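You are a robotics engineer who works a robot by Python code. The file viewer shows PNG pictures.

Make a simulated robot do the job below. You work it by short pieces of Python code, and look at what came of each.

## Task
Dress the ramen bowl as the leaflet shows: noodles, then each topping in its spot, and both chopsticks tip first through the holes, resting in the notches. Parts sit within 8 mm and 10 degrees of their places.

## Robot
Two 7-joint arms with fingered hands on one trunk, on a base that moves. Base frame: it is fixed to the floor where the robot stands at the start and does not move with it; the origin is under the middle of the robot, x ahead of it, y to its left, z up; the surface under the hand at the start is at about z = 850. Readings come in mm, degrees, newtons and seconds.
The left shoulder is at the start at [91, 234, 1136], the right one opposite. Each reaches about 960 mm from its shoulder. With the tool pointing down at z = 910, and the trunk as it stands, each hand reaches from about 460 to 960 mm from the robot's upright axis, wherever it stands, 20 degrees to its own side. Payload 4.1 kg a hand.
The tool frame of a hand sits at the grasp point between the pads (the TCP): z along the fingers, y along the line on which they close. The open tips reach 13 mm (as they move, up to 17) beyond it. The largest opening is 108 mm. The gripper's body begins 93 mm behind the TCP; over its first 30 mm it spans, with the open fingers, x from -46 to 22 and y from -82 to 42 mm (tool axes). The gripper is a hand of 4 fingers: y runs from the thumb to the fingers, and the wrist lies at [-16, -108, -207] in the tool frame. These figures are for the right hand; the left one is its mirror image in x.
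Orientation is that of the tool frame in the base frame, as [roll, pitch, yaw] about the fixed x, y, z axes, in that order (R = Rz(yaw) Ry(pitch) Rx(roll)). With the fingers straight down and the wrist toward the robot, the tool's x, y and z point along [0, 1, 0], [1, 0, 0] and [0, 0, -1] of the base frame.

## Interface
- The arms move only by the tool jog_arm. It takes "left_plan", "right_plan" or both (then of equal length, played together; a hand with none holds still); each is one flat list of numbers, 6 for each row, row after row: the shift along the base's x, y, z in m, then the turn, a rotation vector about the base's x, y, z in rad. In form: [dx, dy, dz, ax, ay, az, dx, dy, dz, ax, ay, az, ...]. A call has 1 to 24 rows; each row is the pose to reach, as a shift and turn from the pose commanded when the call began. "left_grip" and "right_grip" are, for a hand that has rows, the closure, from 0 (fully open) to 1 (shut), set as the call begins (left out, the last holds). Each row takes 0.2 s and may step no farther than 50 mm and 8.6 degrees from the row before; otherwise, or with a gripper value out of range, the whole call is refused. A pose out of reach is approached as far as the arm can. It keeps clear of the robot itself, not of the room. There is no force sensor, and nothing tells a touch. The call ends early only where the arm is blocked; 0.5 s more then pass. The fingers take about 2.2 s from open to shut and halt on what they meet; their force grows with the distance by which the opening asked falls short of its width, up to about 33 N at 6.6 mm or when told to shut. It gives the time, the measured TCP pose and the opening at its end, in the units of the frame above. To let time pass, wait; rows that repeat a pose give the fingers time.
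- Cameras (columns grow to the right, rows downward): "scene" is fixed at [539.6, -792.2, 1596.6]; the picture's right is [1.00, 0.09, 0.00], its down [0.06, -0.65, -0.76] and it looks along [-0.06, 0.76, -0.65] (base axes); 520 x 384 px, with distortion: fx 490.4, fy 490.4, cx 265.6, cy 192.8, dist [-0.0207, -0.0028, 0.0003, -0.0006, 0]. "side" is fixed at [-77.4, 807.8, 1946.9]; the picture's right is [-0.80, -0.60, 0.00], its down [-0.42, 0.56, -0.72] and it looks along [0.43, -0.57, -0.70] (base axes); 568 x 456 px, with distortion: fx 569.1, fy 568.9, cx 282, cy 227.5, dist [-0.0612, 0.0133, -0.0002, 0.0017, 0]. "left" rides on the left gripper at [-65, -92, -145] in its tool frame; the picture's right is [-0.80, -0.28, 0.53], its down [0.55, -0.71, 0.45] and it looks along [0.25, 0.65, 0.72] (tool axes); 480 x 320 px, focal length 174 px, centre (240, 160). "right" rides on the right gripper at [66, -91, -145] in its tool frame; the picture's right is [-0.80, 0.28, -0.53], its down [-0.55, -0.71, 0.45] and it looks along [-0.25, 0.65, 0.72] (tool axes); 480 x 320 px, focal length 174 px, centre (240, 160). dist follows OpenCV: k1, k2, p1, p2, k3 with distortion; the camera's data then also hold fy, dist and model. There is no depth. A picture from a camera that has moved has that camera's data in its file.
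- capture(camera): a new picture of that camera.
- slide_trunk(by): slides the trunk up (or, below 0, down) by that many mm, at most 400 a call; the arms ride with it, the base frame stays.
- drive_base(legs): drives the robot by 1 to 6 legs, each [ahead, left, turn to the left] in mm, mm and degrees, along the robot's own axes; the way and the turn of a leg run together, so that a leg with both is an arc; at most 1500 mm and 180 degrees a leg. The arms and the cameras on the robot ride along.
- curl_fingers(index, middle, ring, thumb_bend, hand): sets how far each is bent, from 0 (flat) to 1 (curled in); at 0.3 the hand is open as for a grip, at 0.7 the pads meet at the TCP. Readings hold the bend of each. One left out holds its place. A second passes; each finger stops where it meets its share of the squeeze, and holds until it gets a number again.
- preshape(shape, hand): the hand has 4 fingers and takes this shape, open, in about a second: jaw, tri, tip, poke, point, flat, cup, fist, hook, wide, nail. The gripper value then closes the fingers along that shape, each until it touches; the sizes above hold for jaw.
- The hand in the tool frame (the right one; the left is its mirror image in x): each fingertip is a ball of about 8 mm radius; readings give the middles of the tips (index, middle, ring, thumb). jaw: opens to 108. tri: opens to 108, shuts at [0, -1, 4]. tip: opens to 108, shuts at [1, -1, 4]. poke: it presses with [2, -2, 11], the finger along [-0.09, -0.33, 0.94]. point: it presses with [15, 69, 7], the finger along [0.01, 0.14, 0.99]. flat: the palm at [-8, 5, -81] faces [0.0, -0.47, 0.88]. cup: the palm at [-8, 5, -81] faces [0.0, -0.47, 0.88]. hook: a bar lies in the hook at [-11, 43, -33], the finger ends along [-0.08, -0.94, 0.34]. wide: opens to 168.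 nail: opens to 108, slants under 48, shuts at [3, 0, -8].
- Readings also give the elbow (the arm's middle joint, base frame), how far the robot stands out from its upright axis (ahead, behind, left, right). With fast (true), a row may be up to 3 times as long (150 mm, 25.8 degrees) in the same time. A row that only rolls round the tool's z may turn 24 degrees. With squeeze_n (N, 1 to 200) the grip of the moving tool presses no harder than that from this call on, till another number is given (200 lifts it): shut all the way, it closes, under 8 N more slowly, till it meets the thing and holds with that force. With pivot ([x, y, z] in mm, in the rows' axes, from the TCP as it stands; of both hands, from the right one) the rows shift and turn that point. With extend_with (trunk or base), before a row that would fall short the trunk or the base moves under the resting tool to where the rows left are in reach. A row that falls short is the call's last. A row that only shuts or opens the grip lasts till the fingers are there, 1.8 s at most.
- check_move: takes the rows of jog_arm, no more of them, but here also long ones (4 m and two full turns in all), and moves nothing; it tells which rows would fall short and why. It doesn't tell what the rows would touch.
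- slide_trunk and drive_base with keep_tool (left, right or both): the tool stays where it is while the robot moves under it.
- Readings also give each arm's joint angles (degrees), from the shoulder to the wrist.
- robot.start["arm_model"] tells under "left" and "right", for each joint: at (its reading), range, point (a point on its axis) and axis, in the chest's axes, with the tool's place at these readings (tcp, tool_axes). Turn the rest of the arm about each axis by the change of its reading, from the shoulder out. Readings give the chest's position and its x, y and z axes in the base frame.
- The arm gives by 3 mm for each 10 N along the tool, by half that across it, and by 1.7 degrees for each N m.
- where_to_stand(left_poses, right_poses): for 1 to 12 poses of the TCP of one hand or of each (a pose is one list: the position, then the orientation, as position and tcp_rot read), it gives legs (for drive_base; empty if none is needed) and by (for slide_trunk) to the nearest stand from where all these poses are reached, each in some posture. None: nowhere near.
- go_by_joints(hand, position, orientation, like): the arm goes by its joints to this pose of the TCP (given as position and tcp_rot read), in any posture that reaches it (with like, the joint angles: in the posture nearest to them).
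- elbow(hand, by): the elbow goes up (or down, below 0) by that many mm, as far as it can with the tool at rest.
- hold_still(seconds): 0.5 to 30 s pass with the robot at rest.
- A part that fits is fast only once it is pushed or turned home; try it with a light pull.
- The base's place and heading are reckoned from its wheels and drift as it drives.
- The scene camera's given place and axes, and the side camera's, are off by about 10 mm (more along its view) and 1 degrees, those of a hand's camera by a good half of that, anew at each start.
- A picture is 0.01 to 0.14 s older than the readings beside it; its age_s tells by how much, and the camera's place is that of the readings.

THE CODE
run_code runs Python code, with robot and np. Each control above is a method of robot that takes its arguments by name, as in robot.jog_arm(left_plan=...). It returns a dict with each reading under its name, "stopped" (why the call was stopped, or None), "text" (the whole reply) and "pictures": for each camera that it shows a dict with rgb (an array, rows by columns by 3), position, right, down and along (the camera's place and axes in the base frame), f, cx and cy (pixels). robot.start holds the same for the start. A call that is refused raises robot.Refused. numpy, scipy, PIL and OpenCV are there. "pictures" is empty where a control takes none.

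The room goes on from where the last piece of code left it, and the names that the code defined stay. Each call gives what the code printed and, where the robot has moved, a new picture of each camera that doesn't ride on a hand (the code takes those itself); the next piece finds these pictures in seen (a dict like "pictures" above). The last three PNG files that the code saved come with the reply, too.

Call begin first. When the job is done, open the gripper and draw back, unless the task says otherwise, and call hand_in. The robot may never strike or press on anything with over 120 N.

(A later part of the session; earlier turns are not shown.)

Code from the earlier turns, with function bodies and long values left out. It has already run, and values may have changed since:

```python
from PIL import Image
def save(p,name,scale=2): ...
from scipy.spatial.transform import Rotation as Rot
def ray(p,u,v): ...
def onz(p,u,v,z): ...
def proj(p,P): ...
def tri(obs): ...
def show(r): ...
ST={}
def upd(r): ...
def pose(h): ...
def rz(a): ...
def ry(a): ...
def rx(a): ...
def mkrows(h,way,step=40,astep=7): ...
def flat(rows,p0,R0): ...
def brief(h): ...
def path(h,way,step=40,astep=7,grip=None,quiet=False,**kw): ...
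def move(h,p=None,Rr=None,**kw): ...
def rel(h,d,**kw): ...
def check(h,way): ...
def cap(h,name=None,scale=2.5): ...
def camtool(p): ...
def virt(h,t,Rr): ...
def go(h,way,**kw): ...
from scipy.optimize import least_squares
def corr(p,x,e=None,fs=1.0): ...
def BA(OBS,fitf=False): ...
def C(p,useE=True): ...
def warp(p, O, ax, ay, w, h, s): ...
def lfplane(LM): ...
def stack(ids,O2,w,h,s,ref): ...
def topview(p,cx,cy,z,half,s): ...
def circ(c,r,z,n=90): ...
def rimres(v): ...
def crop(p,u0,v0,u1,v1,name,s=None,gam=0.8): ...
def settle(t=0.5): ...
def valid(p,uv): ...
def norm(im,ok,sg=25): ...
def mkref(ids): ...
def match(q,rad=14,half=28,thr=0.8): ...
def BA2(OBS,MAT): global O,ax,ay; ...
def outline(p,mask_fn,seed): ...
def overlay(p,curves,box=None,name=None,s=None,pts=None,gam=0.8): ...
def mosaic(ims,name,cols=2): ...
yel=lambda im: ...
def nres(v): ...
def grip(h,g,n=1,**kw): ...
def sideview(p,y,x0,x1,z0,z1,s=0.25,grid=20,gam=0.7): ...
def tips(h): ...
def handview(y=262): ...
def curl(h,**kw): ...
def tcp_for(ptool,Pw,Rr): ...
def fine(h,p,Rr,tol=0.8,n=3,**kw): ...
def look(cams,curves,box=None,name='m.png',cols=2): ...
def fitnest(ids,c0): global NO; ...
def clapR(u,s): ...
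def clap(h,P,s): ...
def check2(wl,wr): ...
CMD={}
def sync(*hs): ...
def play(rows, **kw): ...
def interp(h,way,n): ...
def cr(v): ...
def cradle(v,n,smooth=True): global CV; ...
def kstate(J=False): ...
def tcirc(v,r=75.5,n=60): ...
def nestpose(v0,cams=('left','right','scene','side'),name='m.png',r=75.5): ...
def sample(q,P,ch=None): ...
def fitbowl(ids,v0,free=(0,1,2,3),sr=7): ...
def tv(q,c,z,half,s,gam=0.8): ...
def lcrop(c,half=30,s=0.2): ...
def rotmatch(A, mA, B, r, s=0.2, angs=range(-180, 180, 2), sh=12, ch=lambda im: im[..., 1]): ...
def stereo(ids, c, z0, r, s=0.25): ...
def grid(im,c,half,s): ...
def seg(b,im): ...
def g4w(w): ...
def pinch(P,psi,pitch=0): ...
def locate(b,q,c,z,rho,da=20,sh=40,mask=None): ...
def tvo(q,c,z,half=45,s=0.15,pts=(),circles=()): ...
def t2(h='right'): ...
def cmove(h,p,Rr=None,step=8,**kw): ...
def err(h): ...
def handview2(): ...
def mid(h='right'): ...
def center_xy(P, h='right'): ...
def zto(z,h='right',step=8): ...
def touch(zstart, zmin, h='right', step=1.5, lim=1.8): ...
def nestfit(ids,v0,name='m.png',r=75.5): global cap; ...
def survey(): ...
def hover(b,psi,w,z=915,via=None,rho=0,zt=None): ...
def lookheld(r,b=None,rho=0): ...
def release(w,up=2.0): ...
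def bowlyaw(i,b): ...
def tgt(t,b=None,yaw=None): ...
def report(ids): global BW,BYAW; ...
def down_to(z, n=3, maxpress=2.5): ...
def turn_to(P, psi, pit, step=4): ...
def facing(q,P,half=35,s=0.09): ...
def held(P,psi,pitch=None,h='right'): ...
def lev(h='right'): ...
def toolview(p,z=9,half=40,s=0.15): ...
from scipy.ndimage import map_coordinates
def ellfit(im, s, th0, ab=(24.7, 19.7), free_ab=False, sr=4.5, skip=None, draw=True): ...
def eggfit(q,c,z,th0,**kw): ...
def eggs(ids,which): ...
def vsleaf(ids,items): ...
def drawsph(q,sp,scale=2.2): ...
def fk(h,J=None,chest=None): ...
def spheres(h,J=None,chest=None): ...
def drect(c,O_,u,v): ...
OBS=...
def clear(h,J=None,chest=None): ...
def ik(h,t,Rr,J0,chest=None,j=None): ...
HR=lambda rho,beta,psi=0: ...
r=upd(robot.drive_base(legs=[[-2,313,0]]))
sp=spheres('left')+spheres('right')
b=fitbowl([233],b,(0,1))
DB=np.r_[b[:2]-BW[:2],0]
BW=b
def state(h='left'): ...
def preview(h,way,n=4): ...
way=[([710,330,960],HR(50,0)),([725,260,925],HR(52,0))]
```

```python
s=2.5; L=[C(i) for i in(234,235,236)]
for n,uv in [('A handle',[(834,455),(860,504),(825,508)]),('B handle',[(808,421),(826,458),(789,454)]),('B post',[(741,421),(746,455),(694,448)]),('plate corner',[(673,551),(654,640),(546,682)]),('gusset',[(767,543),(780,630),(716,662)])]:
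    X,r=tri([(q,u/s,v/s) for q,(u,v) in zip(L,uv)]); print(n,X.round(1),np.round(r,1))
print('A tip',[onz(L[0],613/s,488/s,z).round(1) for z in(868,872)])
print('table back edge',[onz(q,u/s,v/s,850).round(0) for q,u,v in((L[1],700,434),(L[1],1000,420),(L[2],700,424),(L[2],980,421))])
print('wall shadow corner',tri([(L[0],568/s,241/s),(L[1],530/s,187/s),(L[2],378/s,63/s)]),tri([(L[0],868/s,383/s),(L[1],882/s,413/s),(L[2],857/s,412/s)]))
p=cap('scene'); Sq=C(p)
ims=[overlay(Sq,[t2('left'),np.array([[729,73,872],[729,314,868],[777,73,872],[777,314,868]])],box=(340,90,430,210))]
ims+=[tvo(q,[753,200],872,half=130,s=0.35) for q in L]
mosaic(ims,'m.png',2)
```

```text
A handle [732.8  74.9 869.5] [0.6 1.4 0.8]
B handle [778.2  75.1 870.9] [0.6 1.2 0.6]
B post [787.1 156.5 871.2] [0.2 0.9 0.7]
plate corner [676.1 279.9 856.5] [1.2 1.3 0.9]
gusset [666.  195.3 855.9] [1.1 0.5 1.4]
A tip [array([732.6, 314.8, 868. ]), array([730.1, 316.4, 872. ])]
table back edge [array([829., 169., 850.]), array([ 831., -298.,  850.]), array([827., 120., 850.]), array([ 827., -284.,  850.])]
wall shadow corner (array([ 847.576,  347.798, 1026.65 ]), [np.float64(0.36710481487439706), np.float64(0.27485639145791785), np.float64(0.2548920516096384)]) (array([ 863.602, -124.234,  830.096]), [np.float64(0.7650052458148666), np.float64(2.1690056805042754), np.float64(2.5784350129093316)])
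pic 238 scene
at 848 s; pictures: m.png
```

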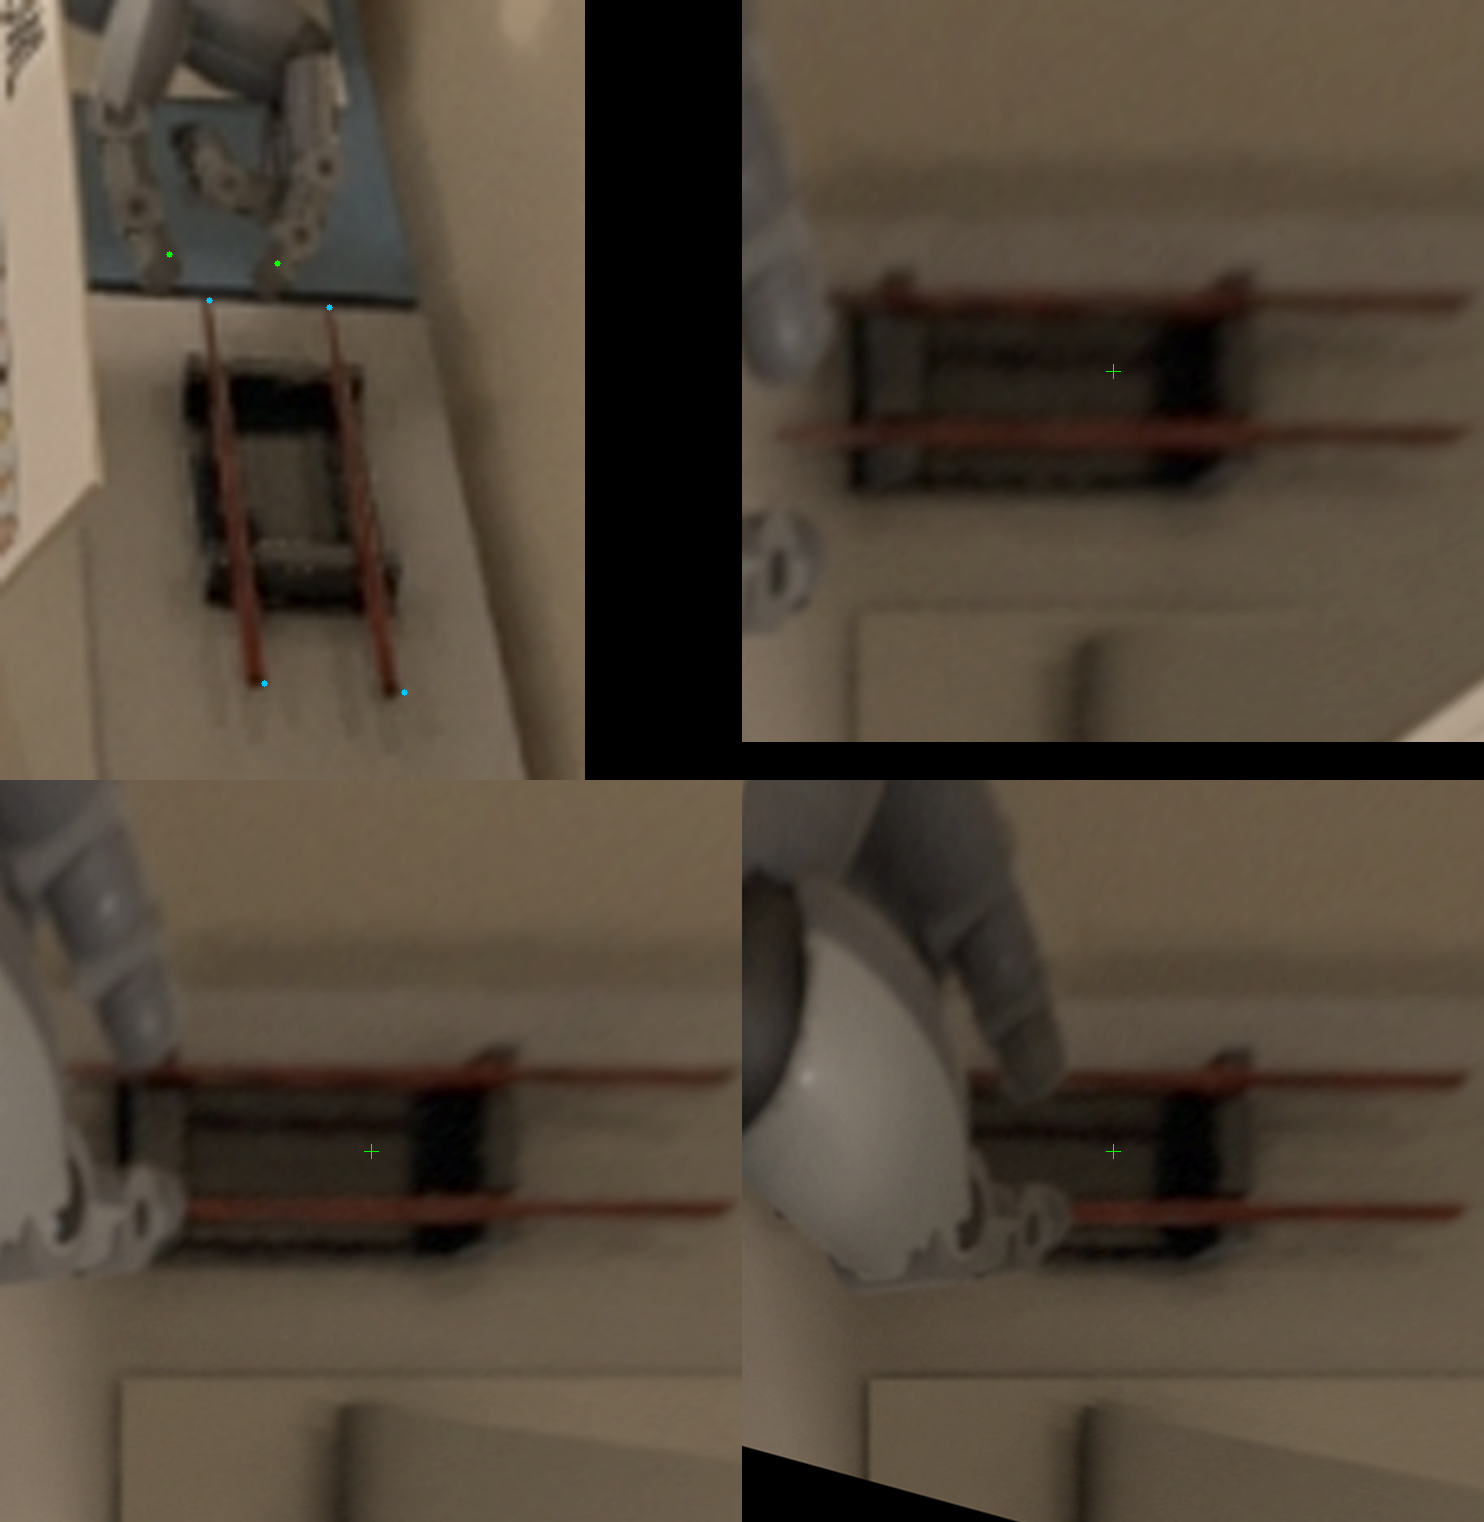

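```python
print('leaf top-left',tri([(C(232),845/s,25/s),(C(234),952/s,298/s)]),'bottom-left',onz(C(232),1007/s,400/s,852).round(1),onz(C(233),283/s,268/s,852).round(1))
print('nleaf top-right',tri([(C(232),517/s,194/s),(C(234),213/s,83/s)]),'bottom',tri([(C(232),690/s,425/s),(C(234),332/s,722/s)]))
OBS['wall']=(np.array([845,-1000,0.]),)+OBS['wall'][1:]
Jc=np.array(ST['left_joint angles'])
Jf=Jc.copy(); Jf[4]-=180; Jf[5]*=-1; Jf[6]=-140
for cz in(1100,1195):
  ch=[-123.6,179.6,cz,0]
  for x,y,rho,beta,psi in [(732,250,24,0,0),(732,250,24,10,-8),(732,298,24,0,0),(778,250,24,0,-8)]:
    for nm,Js in(('n',Jc),('f',Jf)):
      for ez in(cz-120,cz-20):
        J,e=ik('left',np.array([x,y,874.]),HR(rho,beta,psi),Js,ch,ez); c=clear('left',J,ch); print(cz,nm,(x,y,rho,beta,psi),'e',round(e,1),J.round(0),'elb',fk('left',J,ch)[0][3].round(0),c['leaf'],c['nleaf'][0],c['wall'][0],c['food'][0])
```

```text
leaf top-left (array([ 636.602,  277.221, 1113.482]), [np.float64(0.6332006954614494), np.float64(0.6332006954616788)]) bottom-left [486.3 279.3 852. ] [484.8 282.8 852. ]
nleaf top-right (array([ 774.443,  511.049, 1114.436]), [np.float64(0.26843529977051883), np.float64(0.26843529977059954)]) bottom (array([620.45 , 510.124, 861.086]), [np.float64(0.4619961270898305), np.float64(0.4619961270899883)])
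1100 n (732, 250, 24, 0, 0) e 0.0 [ 64.  23. -38.  64.  47. -62.  48.] elb [316. 479. 980.] (-29, 'fore') 124 54 9
1100 n (732, 250, 24, 0, 0) e 0.0 [ 78.  36. -76.  68.  69. -42.  64.] elb [ 329.  524. 1080.] (-18, 'fore') 126 54 105
1100 f (732, 250, 24, 0, 0) e 0.0 [  64.   19.  -10.   45. -139.   64. -161.] elb [319. 462. 980.] (2, 'wrist') 78 54 9
1100 f (732, 250, 24, 0, 0) e 0.0 [  79.   33.  -72.   42.  -87.   42. -151.] elb [ 334.  508. 1080.] (2, 'wrist') 77 54 105
1100 n (732, 250, 24, 10, -8) e 0.4 [ 73.  11. -12.  39.  42. -74.  21.] elb [ 334.  392. 1022.] (-22, 'fore') 99 42 58
1100 n (732, 250, 24, 10, -8) e 0.0 [ 80.  26. -64.  45.  87. -57.  33.] elb [ 343.  459. 1080.] (-20, 'fore') 99 41 108
1100 f (732, 250, 24, 10, -8) e 9.6 [  78.   24.  -50.   24.  -95.   59. -170.] elb [ 342.  453. 1066.] (17, 'wrist') 62 50 95
1100 f (732, 250, 24, 10, -8) e 9.6 [  79.   25.  -56.   23.  -89.   58. -170.] elb [ 342.  454. 1070.] (17, 'wrist') 62 50 99
1100 n (732, 298, 24, 0, 0) e 0.0 [ 62.  28. -36.  66.  51. -63.  44.] elb [309. 510. 980.] (13, 'fore') 84 54 9
1100 n (732, 298, 24, 0, 0) e 0.0 [ 76.  40. -74.  69.  72. -42.  59.] elb [ 319.  554. 1080.] (23, 'fore') 86 54 105
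1100 f (732, 298, 24, 0, 0) e 0.0 [  62.   23.  -11.   46. -134.   64. -164.] elb [314. 493. 980.] (25, 'cam') 46 54 9
1100 f (732, 298, 24, 0, 0) e 0.0 [  77.   38.  -72.   43.  -83.   42. -157.] elb [ 325.  539. 1080.] (25, 'cam') 44 54 105
1100 n (778, 250, 24, 0, -8) e 1.2 [ 77.  14. -29.  28.  58. -56.  16.] elb [ 341.  394. 1053.] (-16, 'fore') 89 7 87
1100 n (778, 250, 24, 0, -8) e 0.0 [ 82.  20. -63.  30.  89. -47.  21.] elb [ 345.  415. 1080.] (-14, 'fore') 88 6 107
1100 f (778, 250, 24, 0, -8) e 23.0 [  77.   24.  -56.   25.  -92.   45. -170.] elb [ 341.  456. 1061.] (17, 'wrist') 63 21 89
1100 f (778, 250, 24, 0, -8) e 22.9 [  78.   25.  -58.   25.  -89.   45. -170.] elb [ 341.  456. 1063.] (17, 'wrist') 63 21 91
1195 n (732, 250, 24, 0, 0) e 0.0 [ 64.  26. -59.  59.  56. -45.  54.] elb [ 313.  494. 1075.] (-25, 'fore') 124 54 101
1195 n (732, 250, 24, 0, 0) e 0.0 [  81.   32. -100.   62.   75.  -23.   72.] elb [ 337.  496. 1175.] (-11, 'fore') 127 54 132
1195 f (732, 250, 24, 0, 0) e 0.0 [  64.   23.  -38.   35. -116.   46. -161.] elb [ 317.  476. 1075.] (2, 'wrist') 78 54 101
1195 f (732, 250, 24, 0, 0) e 0.0 [  83.   29. -115.   39.  -36.   21. -170.] elb [ 340.  480. 1175.] (2, 'wrist') 80 54 122
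1195 n (732, 250, 24, 10, -8) e 0.5 [ 71.  11. -30.  28.  57. -60.  18.] elb [ 331.  392. 1105.] (-21, 'fore') 99 42 134
1195 n (732, 250, 24, 10, -8) e 0.1 [  85.   17. -100.   25.  130.  -43.   15.] elb [ 344.  392. 1167.] (-22, 'fore') 99 41 175
1195 f (732, 250, 24, 10, -8) e 19.8 [  72.   22.  -57.   23.  -91.   49. -170.] elb [ 333.  452. 1116.] (5, 'wrist') 74 59 130
1195 f (732, 250, 24, 10, -8) e 19.8 [  73.   22.  -60.   23.  -88.   49. -170.] elb [ 334.  452. 1118.] (5, 'wrist') 74 59 131
1195 n (732, 298, 24, 0, 0) e 0.0 [ 63.  31. -57.  61.  59. -45.  50.] elb [ 305.  524. 1075.] (16, 'fore') 85 54 101
1195 n (732, 298, 24, 0, 0) e 0.0 [ 80.  36. -98.  63.  79. -23.  65.] elb [ 328.  527. 1175.] (25, 'cam') 87 54 115
1195 f (732, 298, 24, 0, 0) e 0.0 [  63.   27.  -39.   36. -110.   46. -165.] elb [ 310.  506. 1075.] (25, 'cam') 46 54 101
1195 f (732, 298, 24, 0, 0) e 0.2 [  78.   34. -101.   39.  -49.   25. -170.] elb [ 329.  516. 1158.] (25, 'cam') 48 54 119
1195 n (778, 250, 24, 0, -8) e 8.7 [ 76.  14. -59.  21.  87. -40.  13.] elb [ 337.  387. 1127.] (-22, 'fore') 93 13 150
1195 n (778, 250, 24, 0, -8) e 8.7 [ 77.  14. -65.  21.  93. -39.  13.] elb [ 337.  386. 1131.] (-22, 'fore') 93 13 153
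1195 f (778, 250, 24, 0, -8) e 34.1 [  72.   22.  -61.   23.  -90.   36. -170.] elb [ 332.  449. 1111.] (2, 'wrist') 77 29 121
1195 f (778, 250, 24, 0, -8) e 34.1 [  72.   22.  -63.   23.  -88.   36. -170.] elb [ 332.  449. 1113.] (2, 'wrist') 77 29 121
at 848 s; pictures: none, as the robot has not moved
```

```python
OBS['leaf']=(np.array([485,-136,852.]),np.array([0,417,0.]),np.array([152,0,262.])); OBS['nleaf']=(np.array([618,510,852.]),np.array([0,420,0.]),np.array([156,0,263.]))
def rodrays(q,A,B,ts,sr=7,thr=4,mask=None):
    # rays through the middle of the red rod, near the 3D segment A->B, at distances ts from A
    A=np.array(A,float); u=np.array(B,float)-A; u/=np.linalg.norm(u); im=q['rgb'].astype(np.float32)
    Rn=(im[...,0]-im[...,1])/(im[...,0]+im[...,1]+25)*100; out=[]
    for t in ts:
        P=A+u*t; v=np.cross(u,P-q['position']); v/=np.linalg.norm(v); d=np.arange(-sr,sr+.01,.2)
        uv=proj(q,(P+d[:,None,None]*v+np.arange(-2,2.1,1)[None,:,None]*u).reshape(-1,3))
        if (P-q['position'])@q['along']<20 or uv.min()<1 or uv[:,0].max()>im.shape[1]-2 or uv[:,1].max()>im.shape[0]-2: continue
        I=map_coordinates(Rn,[uv[:,1]-.5,uv[:,0]-.5],order=1).reshape(len(d),-1).mean(1); j=I.argmax(); lo=max(I[:j+1].min(),I[j:].min())
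        if I[j]-lo<thr: continue
        h=(I[j]+lo)/2; a=j;b=j
        while a>0 and I[a]>h: a-=1
        while b<len(d)-1 and I[b]>h: b+=1
        w=np.clip(I[a:b+1]-h,0,None); c=(w*d[a:b+1]).sum()/w.sum()
        out.append((*ray(q,*proj(q,P+v*c)[0]),t,d[b]-d[a],c))
    return out
def rodfit(qs,A,B,ts,sr=7,thr=4,prior=0.02,verbose=True):
    A=np.array(A,float); B=np.array(B,float)
    for it in range(2):
        obs=[rodrays(q,A,B,ts[k] if isinstance(ts,list) else ts,sr,thr) for k,q in enumerate(qs)]; al=[o for ob in obs for o in ob]
        o=np.array([x[0] for x in al]); Dd=np.array([x[1] for x in al]); u=(B-A)/np.linalg.norm(B-A); e1=np.cross(u,[0,0,1]); e1/=np.linalg.norm(e1); e2=np.cross(e1,u)
        ends=lambda p:(A+p[0]*e1+p[1]*e2,B+p[2]*e1+p[3]*e2)
        def r(p):
            a,b=ends(p); n=np.cross(Dd,b-a); n/=np.linalg.norm(n,axis=1)[:,None]; return np.r_[((o-a)*n).sum(1),p*prior]
        so=least_squares(r,np.zeros(4),loss='cauchy',f_scale=.5); A,B=ends(so.x)
    if verbose:
        k=0; rs=[]
        for ob in obs: rs.append((len(ob),round(float(np.median(so.fun[k:k+len(ob)])),2) if ob else None)); k+=len(ob)
        print('rod',A.round(1),B.round(1),rs)
    return A,B
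way=[([725,310,935],HR(45,22)),([725,335,915],HR(40,-25))]
preview('left',way)
```

```text
preview [725. 310. 935.] e 0.0 [ 79.  31. -71.  36. 118. -55.  31.] {'leaf': (42, 'cam'), 'nleaf': (25, 'wrist'), 'wall': (47, 'palm'), 'table': (65, 'ring')}
  preview [725. 335. 915.] e 0.0 [ 50.  42. -55.  74.  42. -11.  61.] {'leaf': (66, 'cam'), 'nleaf': (42, 'wrist'), 'wall': (57, 'pip'), 'table': (69, 'thumb'), 'food': (29, 'fore')}
every row is in reach
at 848 s; pictures: scene, side
```

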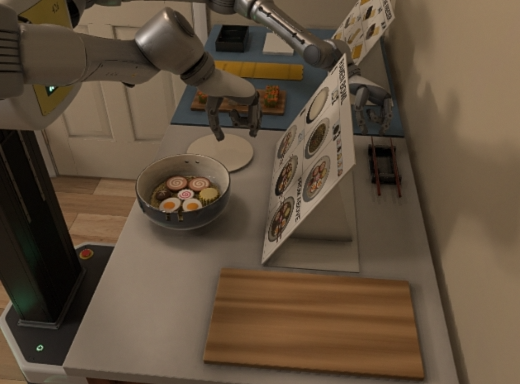

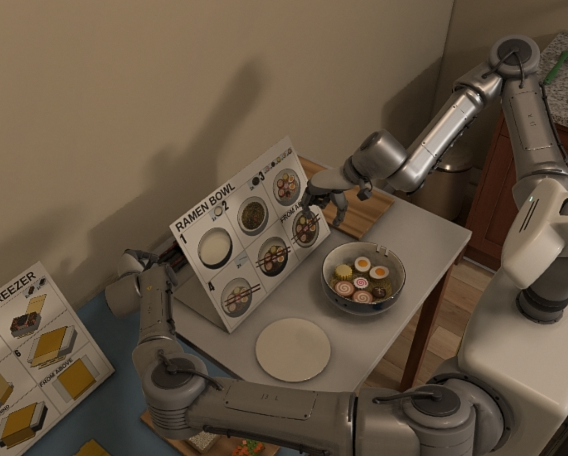

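```python
ids=[]
for t,Rr in [([725,305,935],HR(43,20)),([722,335,920],HR(38,-20))]:
    go('left',[(t,Rr)],step=15,astep=4,quiet=True); settle(1); state(); ids.append(cap('left')['id'])
qs=[C(i) for i in [235,236]+ids]
RA=rodfit(qs,[732,75,870],[732,315,869],np.arange(5,236,5.)); RB=rodfit(qs,[778,75,870],[778,315,869],np.arange(5,236,5.))
mosaic([overlay(q,[np.linspace(*RA,25),np.linspace(*RB,25),t2('left')]) for q in qs[2:]],'m.png')
```

```text
left [724.8 303.5 934.8] J [ 78.  35. -74.  45. 115. -50.  35.] elb [ 336.  508. 1172.] chest 1193.2 {'leaf': (65, 'cam'), 'nleaf': (37, 'wrist'), 'wall': (52, 'palm'), 'table': (73, 'ring')}
pic 239 left
left [723.  335.2 920.4] J [ 56.  46. -67.  76.  36. -11.  79.] elb [ 261.  622. 1078.] chest 1196.0 {'leaf': (67, 'cam'), 'nleaf': (54, 'palm'), 'wall': (80, 'pip'), 'table': (83, 'ring'), 'food': (40, 'fore')}
pic 240 left
rod [733.   75.  870.1] [733.9 315.  868.5] [(37, 0.43), (28, -0.47), (44, -0.08), (47, -0.06)]
rod [779.5  75.  869.9] [782.8 315.  868.5] [(46, -0.41), (30, -0.96), (41, 0.14), (47, 0.21)]
at 855 s; pictures: scene, side, m.png
```

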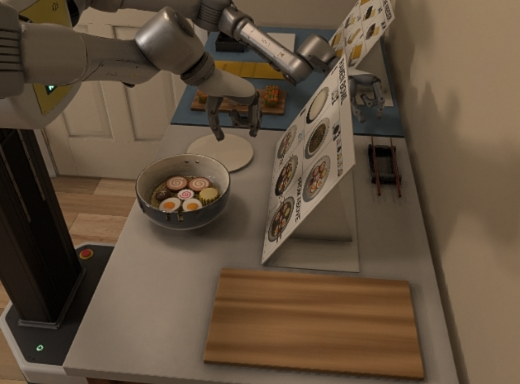

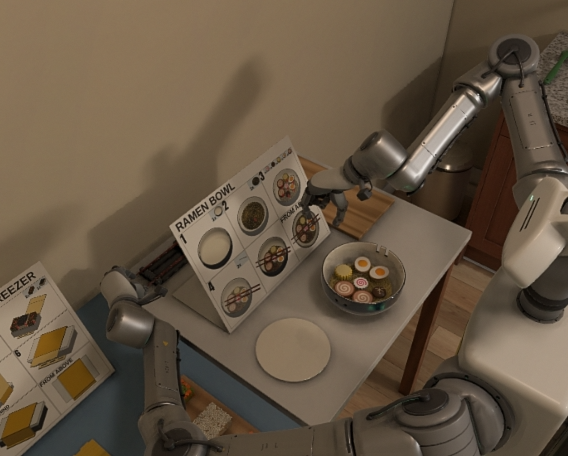

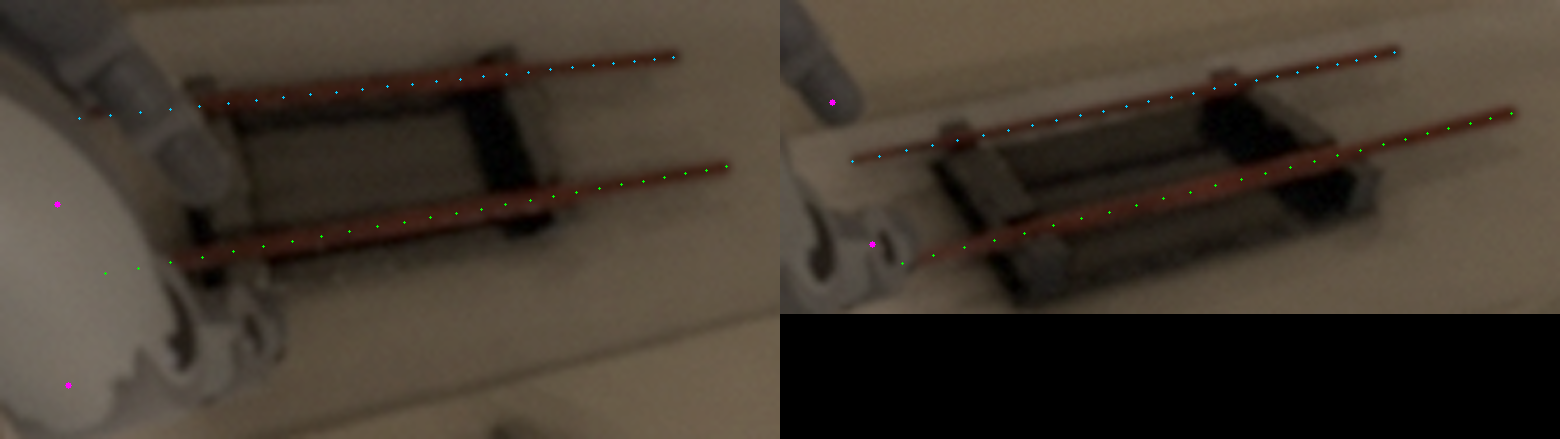

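```python
def heldR(P,Rr,h):
    F=np.array(ST[h+'_fingertips']); return np.array(P,float)-Rr.apply((F[0]+F[3])/2),Rr
def center(P,h,tol=0.8,n=2,step=4):
    for k in range(n):
        d=np.array(P,float)-mid(h)
        if np.linalg.norm(d)<tol: break
        cmove(h,CMD[h][0]+d,step=step); settle()
RL=HR(36,-2); G=np.array([733.6,299,868.8])
way=[heldR(G+[0,5,30],RL,'left'),heldR(G,RL,'left')]; preview('left',way)
go('left',way[:1],step=15,astep=4,quiet=True); settle(); state(); sync('left')
center(G+[0,0,12],'left'); center(G,'left'); state(); print(t2('left'))
q=C(cap('left')); Sq=C(cap('scene'))
mosaic([overlay(q,[np.linspace(*RA,25)[12:],t2('left')],box=(190,150,310,250)),overlay(Sq,[t2('left')],box=(350,110,410,165))],'m.png')
```

```text
preview [735. 305. 902.] e 0.0 [ 74.  41. -85.  65.  87. -20.  54.] {'leaf': (39, 'cam'), 'nleaf': (58, 'flange'), 'wall': (52, 'pip'), 'table': (54, 'ring'), 'food': (50, 'fore')}
  preview [735. 300. 872.] e 0.0 [ 72.  39. -85.  62.  87. -18.  52.] {'leaf': (40, 'cam'), 'nleaf': (49, 'wrist'), 'wall': (52, 'pip'), 'table': (24, 'ring')}
every row is in reach
left [734.8 307.  902.2] J [  92.   37. -132.   67.   80.   10.   92.] elb [ 337.  511. 1244.] chest 1194.8 {'leaf': (38, 'cam'), 'nleaf': (67, 'wrist'), 'wall': (56, 'pip'), 'table': (57, 'ring'), 'food': (77, 'fore')}
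left [735.4 301.1 872.5] J [  88.   36. -126.   64.   77.    8.   91.] elb [ 332.  512. 1211.] chest 1194.3 {'leaf': (41, 'cam'), 'nleaf': (57, 'wrist'), 'wall': (54, 'pip'), 'table': (31, 'ring'), 'food': (54, 'fore')}
[[754.7   298.541 870.287]
 [714.123 300.753 868.953]]
pic 241 left
pic 242 scene
at 863 s; pictures: scene, side, m.png
```

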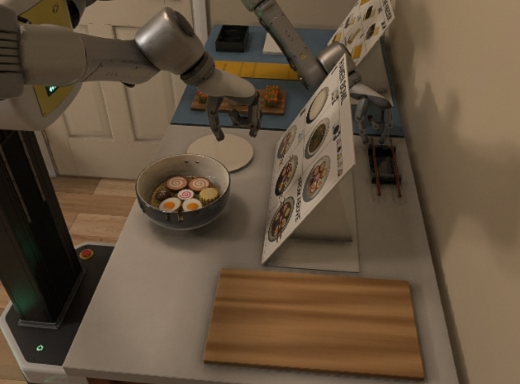

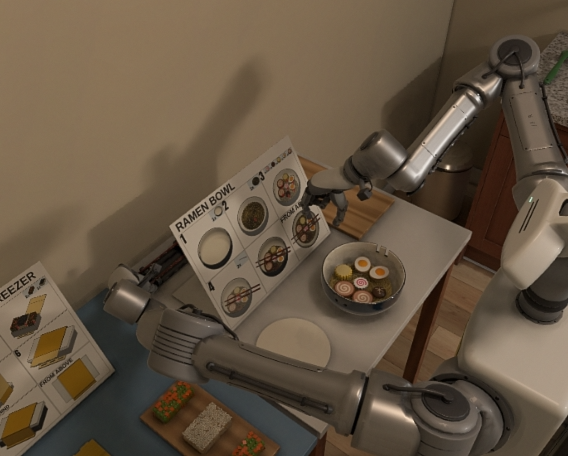

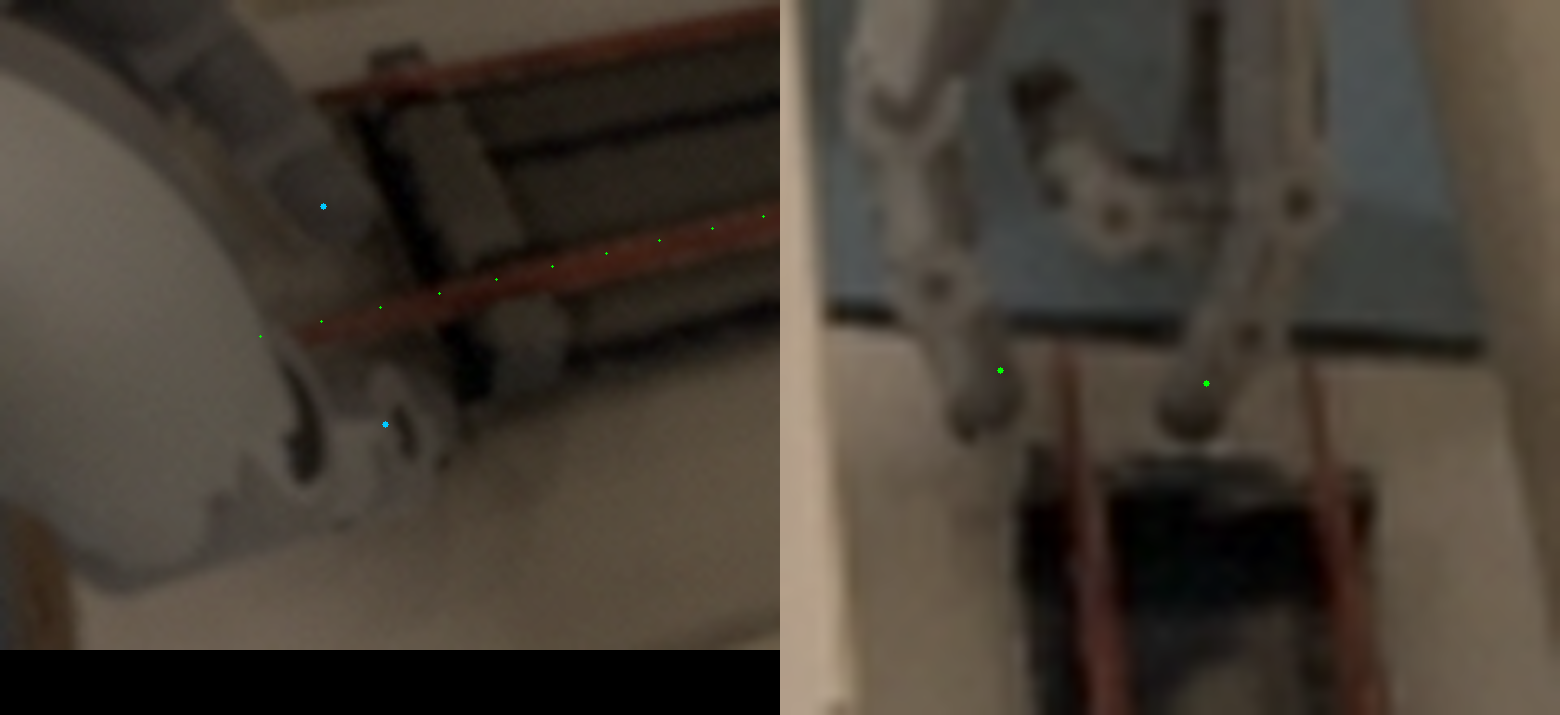

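```python
G=np.array([731.8,299.5,868.8]); center(G,'left'); print(t2('left'))
grip('left',g4w(12),2); settle(); print(t2('left'))
center(G,'left',n=1)
grip('left',1.0,1,squeeze_n=10); settle(0.7); print(ST['left_width'],t2('left'))
q0=C(cap('left')); S0=C(cap('scene'))
cmove('left',CMD['left'][0]+[0,0,8],step=2); settle(1); print(ST['left_width'],t2('left'))
q=C(cap('left')); Sq=C(cap('scene'))
mosaic([overlay(x,[np.linspace(*RA,25),t2('left')],box=(200,130,400,250)) for x in(q0,q)]+[overlay(x,[t2('left')],box=(345,115,425,205),s=7) for x in(S0,Sq)],'m.png')
```

```text
[[751.39  297.192 867.856]
 [710.817 299.518 866.581]]
left grip 0.8648648648648649 w 12.7 [0.71, 0.97, 1.0, 0.66] [[-1.8, 7.8, 1.5], [8.9, -1.7, -58.5], [26.8, -7.8, -67.0], [-1.8, -10.2, 1.9]] 
[[743.585 296.316 867.551]
 [718.885 298.143 867.246]]
left grip 1.0 w 1.6 [0.7, 0.96, 0.98, 0.68] [[-2.0, 5.9, 4.7], [8.5, -4.1, -55.6], [28.0, -8.8, -64.2], [-1.0, -9.9, 2.7]] 
0.0 [[737.858 295.799 869.134]
 [723.357 298.126 869.056]]
pic 243 left
pic 244 scene
0.0 [[737.358 295.499 877.634]
 [722.857 297.826 877.556]]
pic 245 left
pic 246 scene
at 873 s; pictures: scene, side, m.png
```

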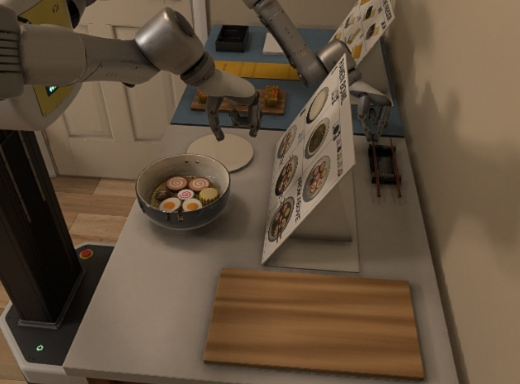

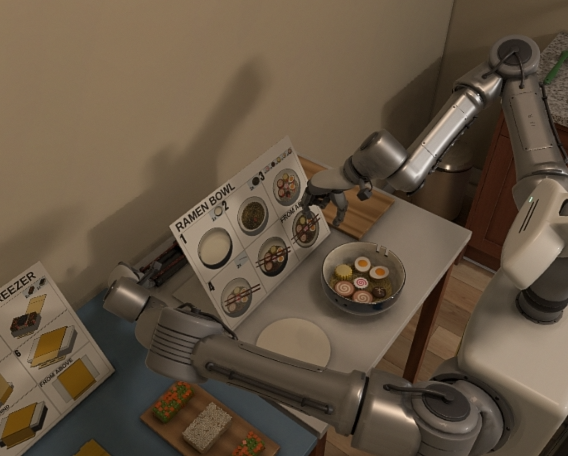

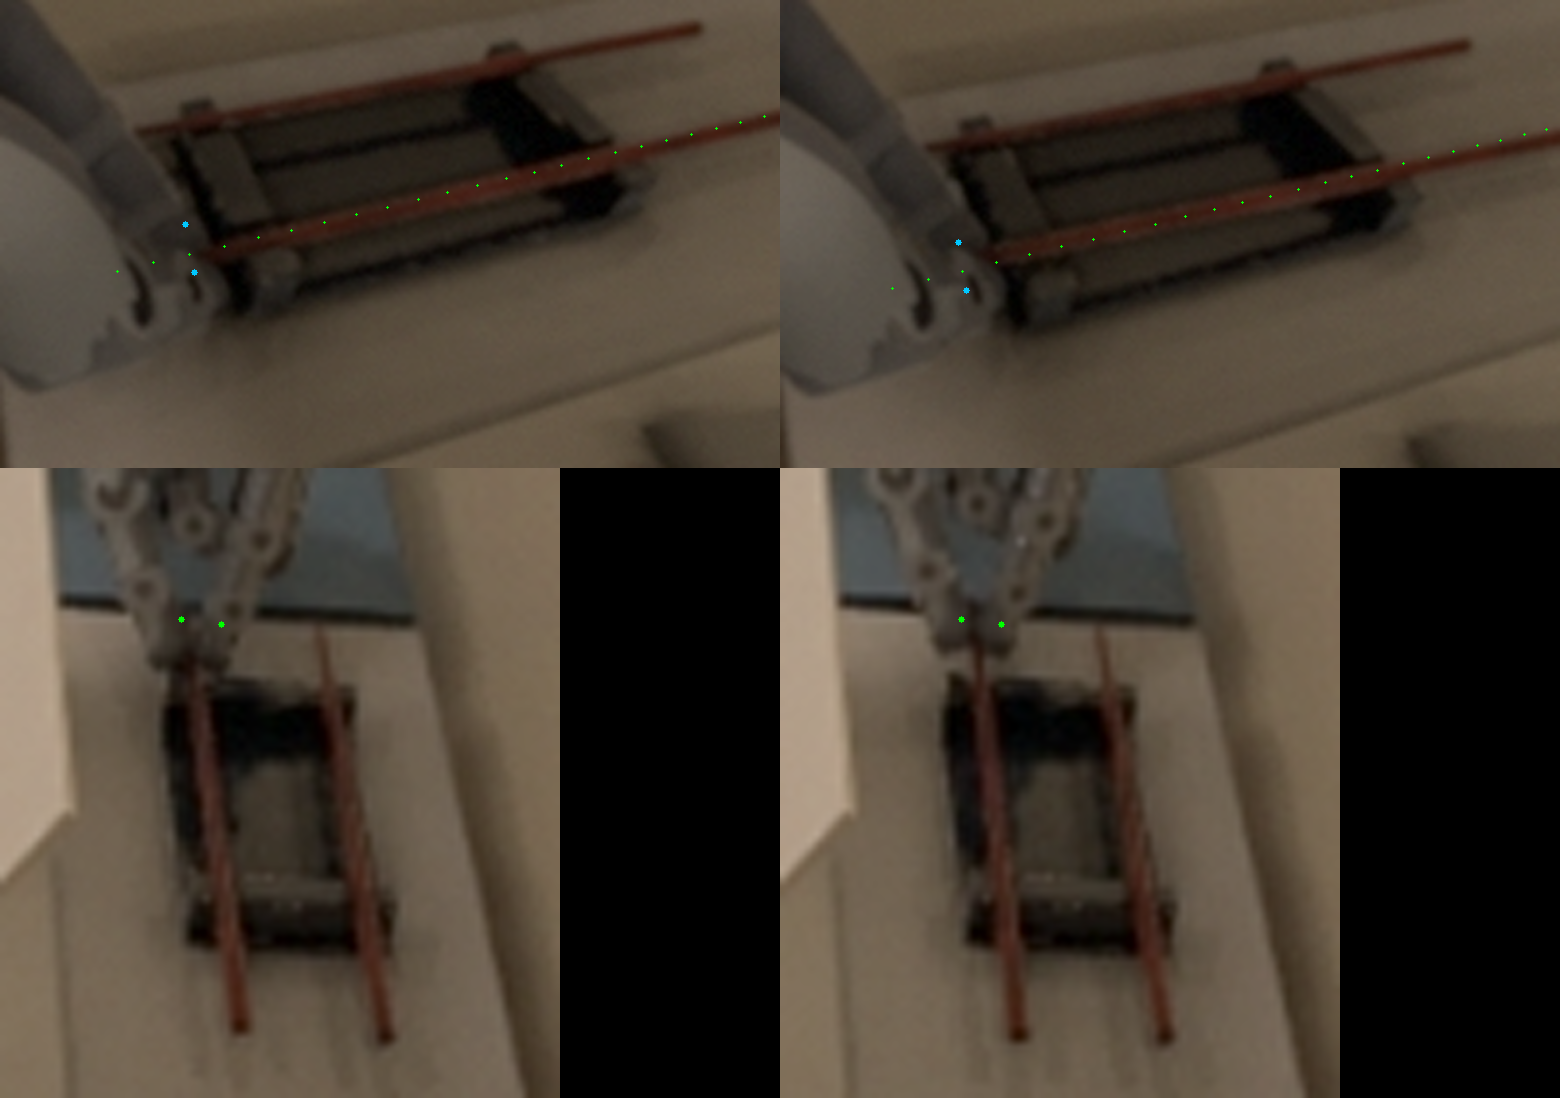

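```python
M=mid('left'); G1=np.array([731.5,M[1]+66,872.5])
preview('left',[heldR(G1,HR(26,-2),'left')])
center([731.3,M[1],872.5],'left',n=1)
p,Rr=heldR(G1,HR(26,-2),'left'); cmove('left',p-err('left')[0],Rr,step=4); settle(); state(); print(t2('left'))
q=C(cap('left')); Sq=C(cap('scene'))
mosaic([overlay(q,[t2('left')],box=(200,130,400,250)),overlay(Sq,[t2('left')],box=(345,100,425,205),s=7)],'m.png')
```

```text
preview [734. 366. 875.] e 0.0 [  93.   36. -139.   64.   73.    9.   96.] {'leaf': (48, 'cam'), 'nleaf': (31, 'flange'), 'wall': (53, 'pip'), 'table': (33, 'ring'), 'food': (56, 'fore')}
every row is in reach
left [731.2 366.1 875.4] J [  91.   40. -134.   66.   68.    6.   97.] elb [ 329.  530. 1238.] chest 1195.3 {'leaf': (72, 'cam'), 'nleaf': (33, 'flange'), 'wall': (59, 'pip'), 'table': (40, 'ring'), 'food': (66, 'fore')}
[[735.877 361.814 872.747]
 [721.368 364.071 873.053]]
pic 247 left
pic 248 scene
at 879 s; pictures: scene, side, m.png
```

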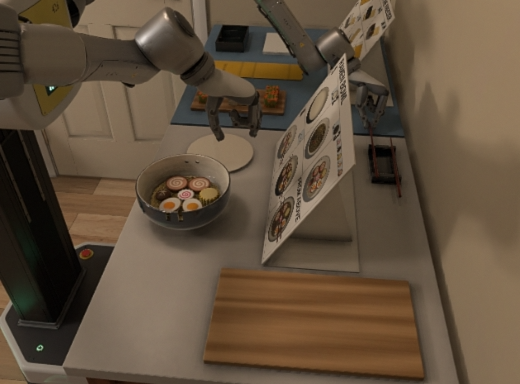

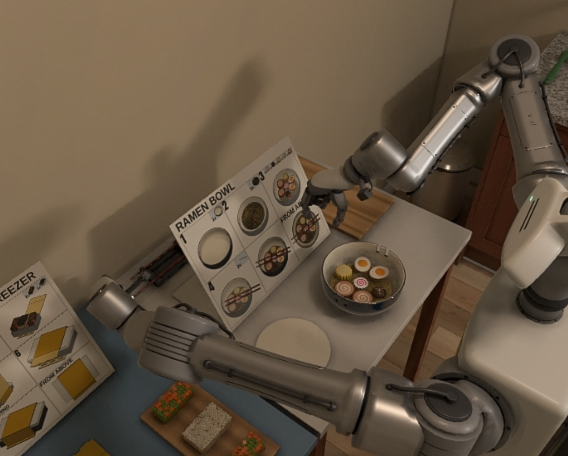

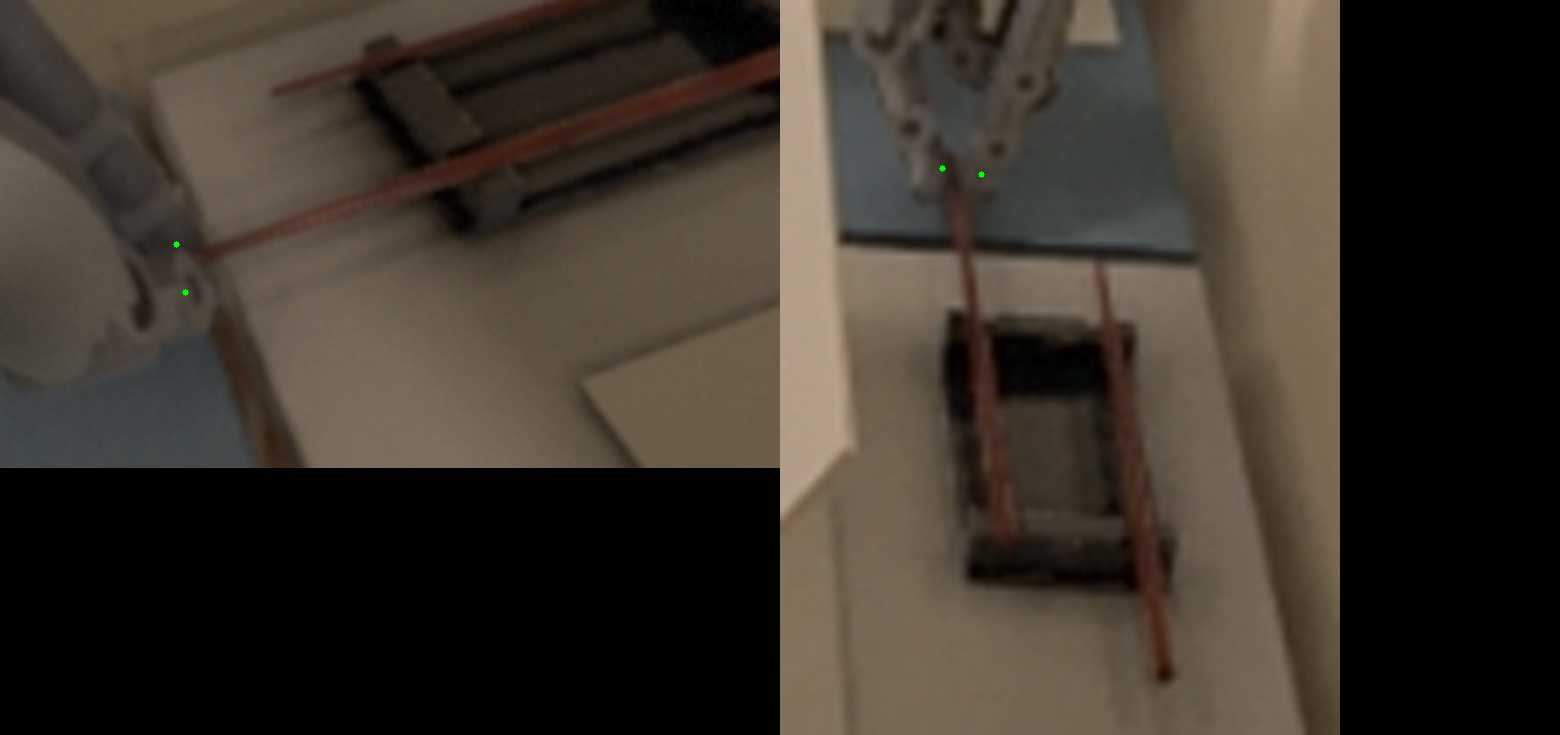

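```python
center([731,mid('left')[1],869.3],'left',n=1)
grip('left',g4w(22),3,squeeze_n=200); settle()
cmove('left',CMD['left'][0]+[0,0,45],step=8); settle()
upd(robot.preshape(shape='tri',hand='left')); grip('left',g4w(22),4); settle(); 
F=np.array(ST['left_fingertips'])
RL=HR(6,0)
way=[([733,358,905],RL),([733,355,873],RL)]; preview('left',way)
q=C(cap('left')); Sq=C(cap('scene'))
mosaic([overlay(q,[tips('left')],box=(200,130,400,250)),overlay(Sq,[tips('left')],box=(345,80,425,205),s=7)],'m.png')
```

```text
left grip 0.7747747747747747 w 25.6 [0.6, 0.93, 0.95, 0.6] [[0.0, 19.7, 5.5], [10.0, -3.6, -51.3], [27.1, -7.5, -60.2], [0.8, -20.5, 3.6]] 
left grip 0.7747747747747747 w 24.9 [0.61, 0.61, 0.95, 0.62] [[-8.6, 19.6, 3.7], [9.3, 19.2, 3.3], [27.2, -7.7, -58.9], [1.3, -20.8, 3.6]] 
  preview [733. 358. 905.] e 0.0 [ 103.   28. -145.   67.  102.  -10.   69.] {'leaf': (18, 'cam'), 'nleaf': (48, 'palm'), 'wall': (53, 'pip'), 'table': (77, 'ring')}
  preview [733. 355. 873.] e 0.0 [ 100.   27. -145.   65.   93.   -9.   77.] {'leaf': (20, 'cam'), 'nleaf': (83, 'palm'), 'wall': (53, 'pip'), 'table': (45, 'ring'), 'gusset': (78, 'cam')}
left hand would fall short: row 1, 2 (row 1: joint 3, 7 at its end (1 is at the shoulder); short by 3.0 mm and 4.0 degrees; another posture of the arm reaches the last pose; with extend_with the robot looks for a place from which the rows are in reach)
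pic 249 left
pic 250 scene
at 890 s; pictures: scene, side, m.png
```

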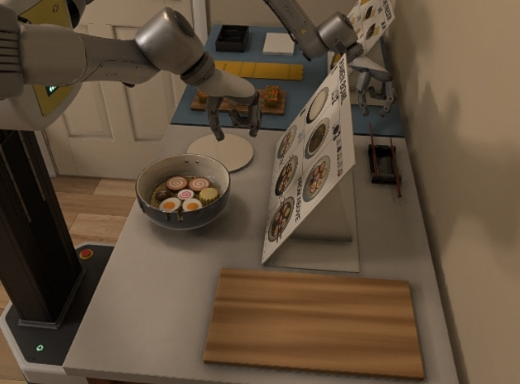

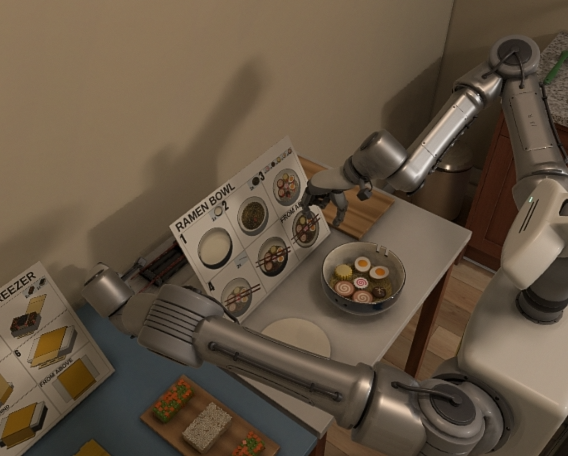

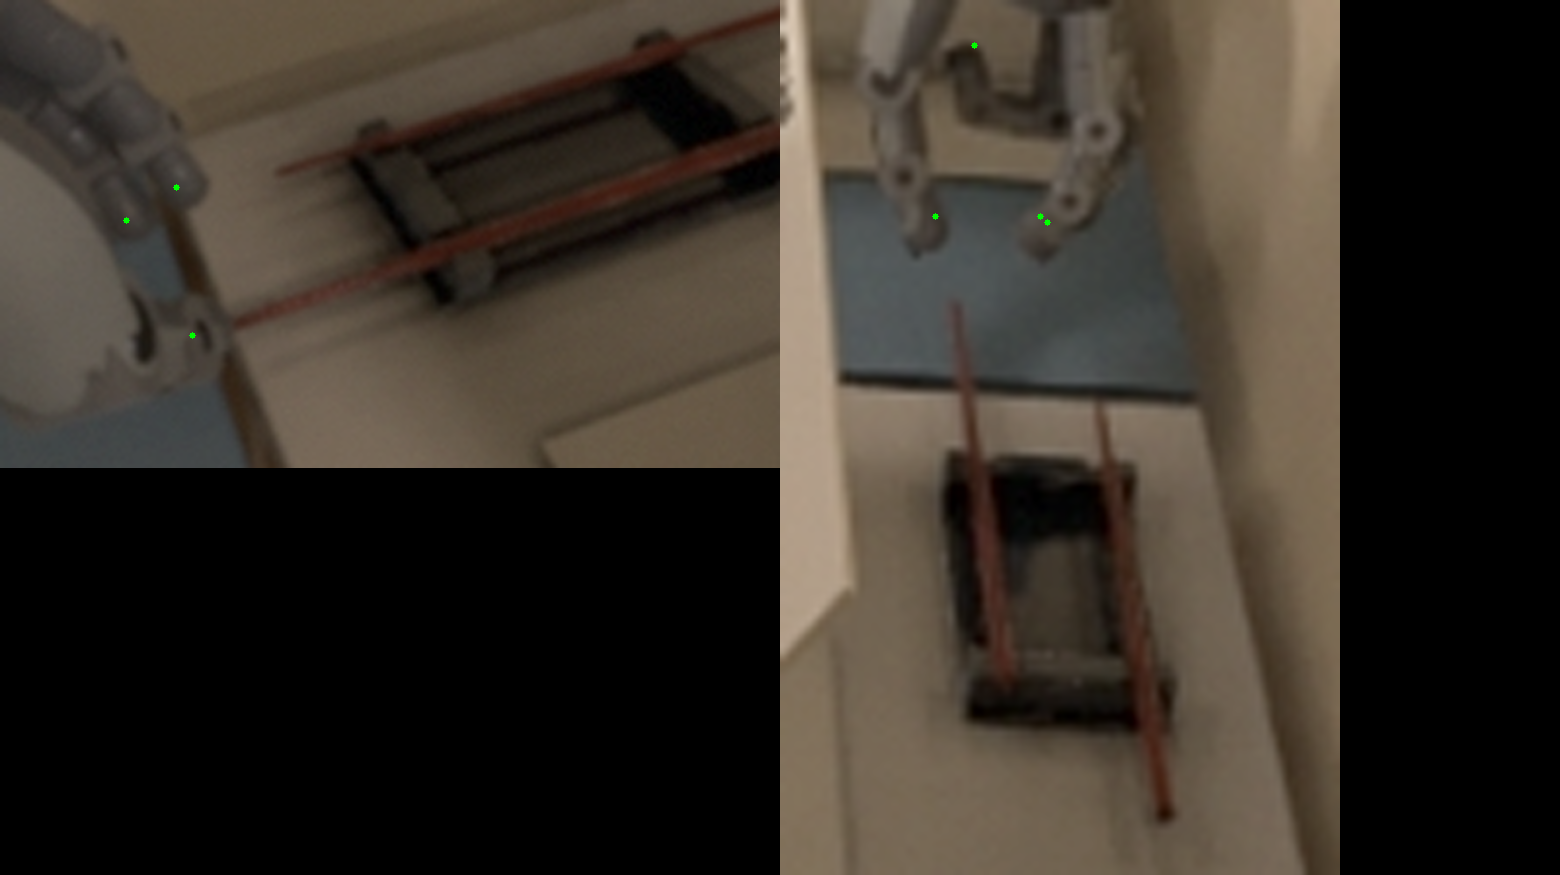

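```python
r=upd(robot.elbow(hand='left',by=-70)); print(r['stopped']); state()
way=[([733,358,905],RL),([733,355,873],RL)]; preview('left',way)
go('left',way[:1],step=12,astep=4,quiet=True); settle(); state(); sync('left')
q=C(cap('left')); RA2=rodfit([q,C(249)],[731,141,870],[731,381,869],np.arange(5,236,5.),prior=0.1)
def mid3(h): T=tips(h); return ((T[0]+T[1])/2+T[3])/2
def center3(P,h,tol=0.8,n=2,step=4):
    for k in range(n):
        d=np.array(P,float)-mid3(h)
        if np.linalg.norm(d)<tol: break
        cmove(h,CMD[h][0]+d,step=step); settle()
G=np.array([731,352,869.])
center3(G+[0,0,12],'left',n=1); center3(G,'left'); state(); print(tips('left'))
q=C(cap('left')); Sq=C(cap('scene'))
mosaic([overlay(q,[tips('left'),np.linspace(*RA2,25)],box=(190,130,350,250)),overlay(Sq,[tips('left')],box=(345,100,410,165))],'m.png')
```

```text
None
left [733.4 367.  917. ] J [  92.   43. -132.   62.   27.   10.  136.] elb [ 322.  551. 1250.] chest 1196.8 {'leaf': (67, 'cam'), 'nleaf': (37, 'palm'), 'wall': (56, 'pip'), 'table': (82, 'ring')}
  preview [733. 358. 905.] e 13.3 [  97.   34. -145.   51.   -7.   16.  170.] {'leaf': (26, 'cam'), 'nleaf': (48, 'palm'), 'wall': (52, 'pip'), 'table': (75, 'ring')}
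  preview [733. 355. 873.] e 11.3 [  94.   32. -145.   49.   -6.   14.  170.] {'leaf': (27, 'cam'), 'nleaf': (67, 'fore'), 'wall': (52, 'pip'), 'table': (43, 'ring'), 'gusset': (89, 'cam')}
left hand would fall short: row 1, 2 (row 1: joint 3, 7 at its end (1 is at the shoulder); short by 3.0 mm and 4.0 degrees; another posture of the arm reaches the last pose; with extend_with the robot looks for a place from which the rows are in reach)
left hand would fall short: row 1 (row 1: joint 3, 7 at its end (1 is at the shoulder); short by 3.0 mm and 4.0 degrees; another posture of the arm reaches the last pose; with extend_with the robot looks for a place from which the rows are in reach)
left fingertips at the last pose, as now bent (base frame): [[755.0, 348.0, 901.0], [755.0, 367.0, 899.0], [726.0, 390.0, 960.0], [714.0, 358.0, 901.0]]
Traceback (most recent call last):
  File "code137", line 4, in <module>
    go('left',way[:1],step=12,astep=4,quiet=True); settle(); state(); sync('left')
    ~~^^^^^^^^^^^^^^^^^^^^^^^^^^^^^^^^^^^^^^^^^^^
  File "code9", line 4, in go
    if not t.startswith('every row'): print(t); raise Exception('unreach')
                                                ^^^^^^^^^^^^^^^^^^^^^^^^^^
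Exception: unreach
at 891 s; pictures: scene, side
```

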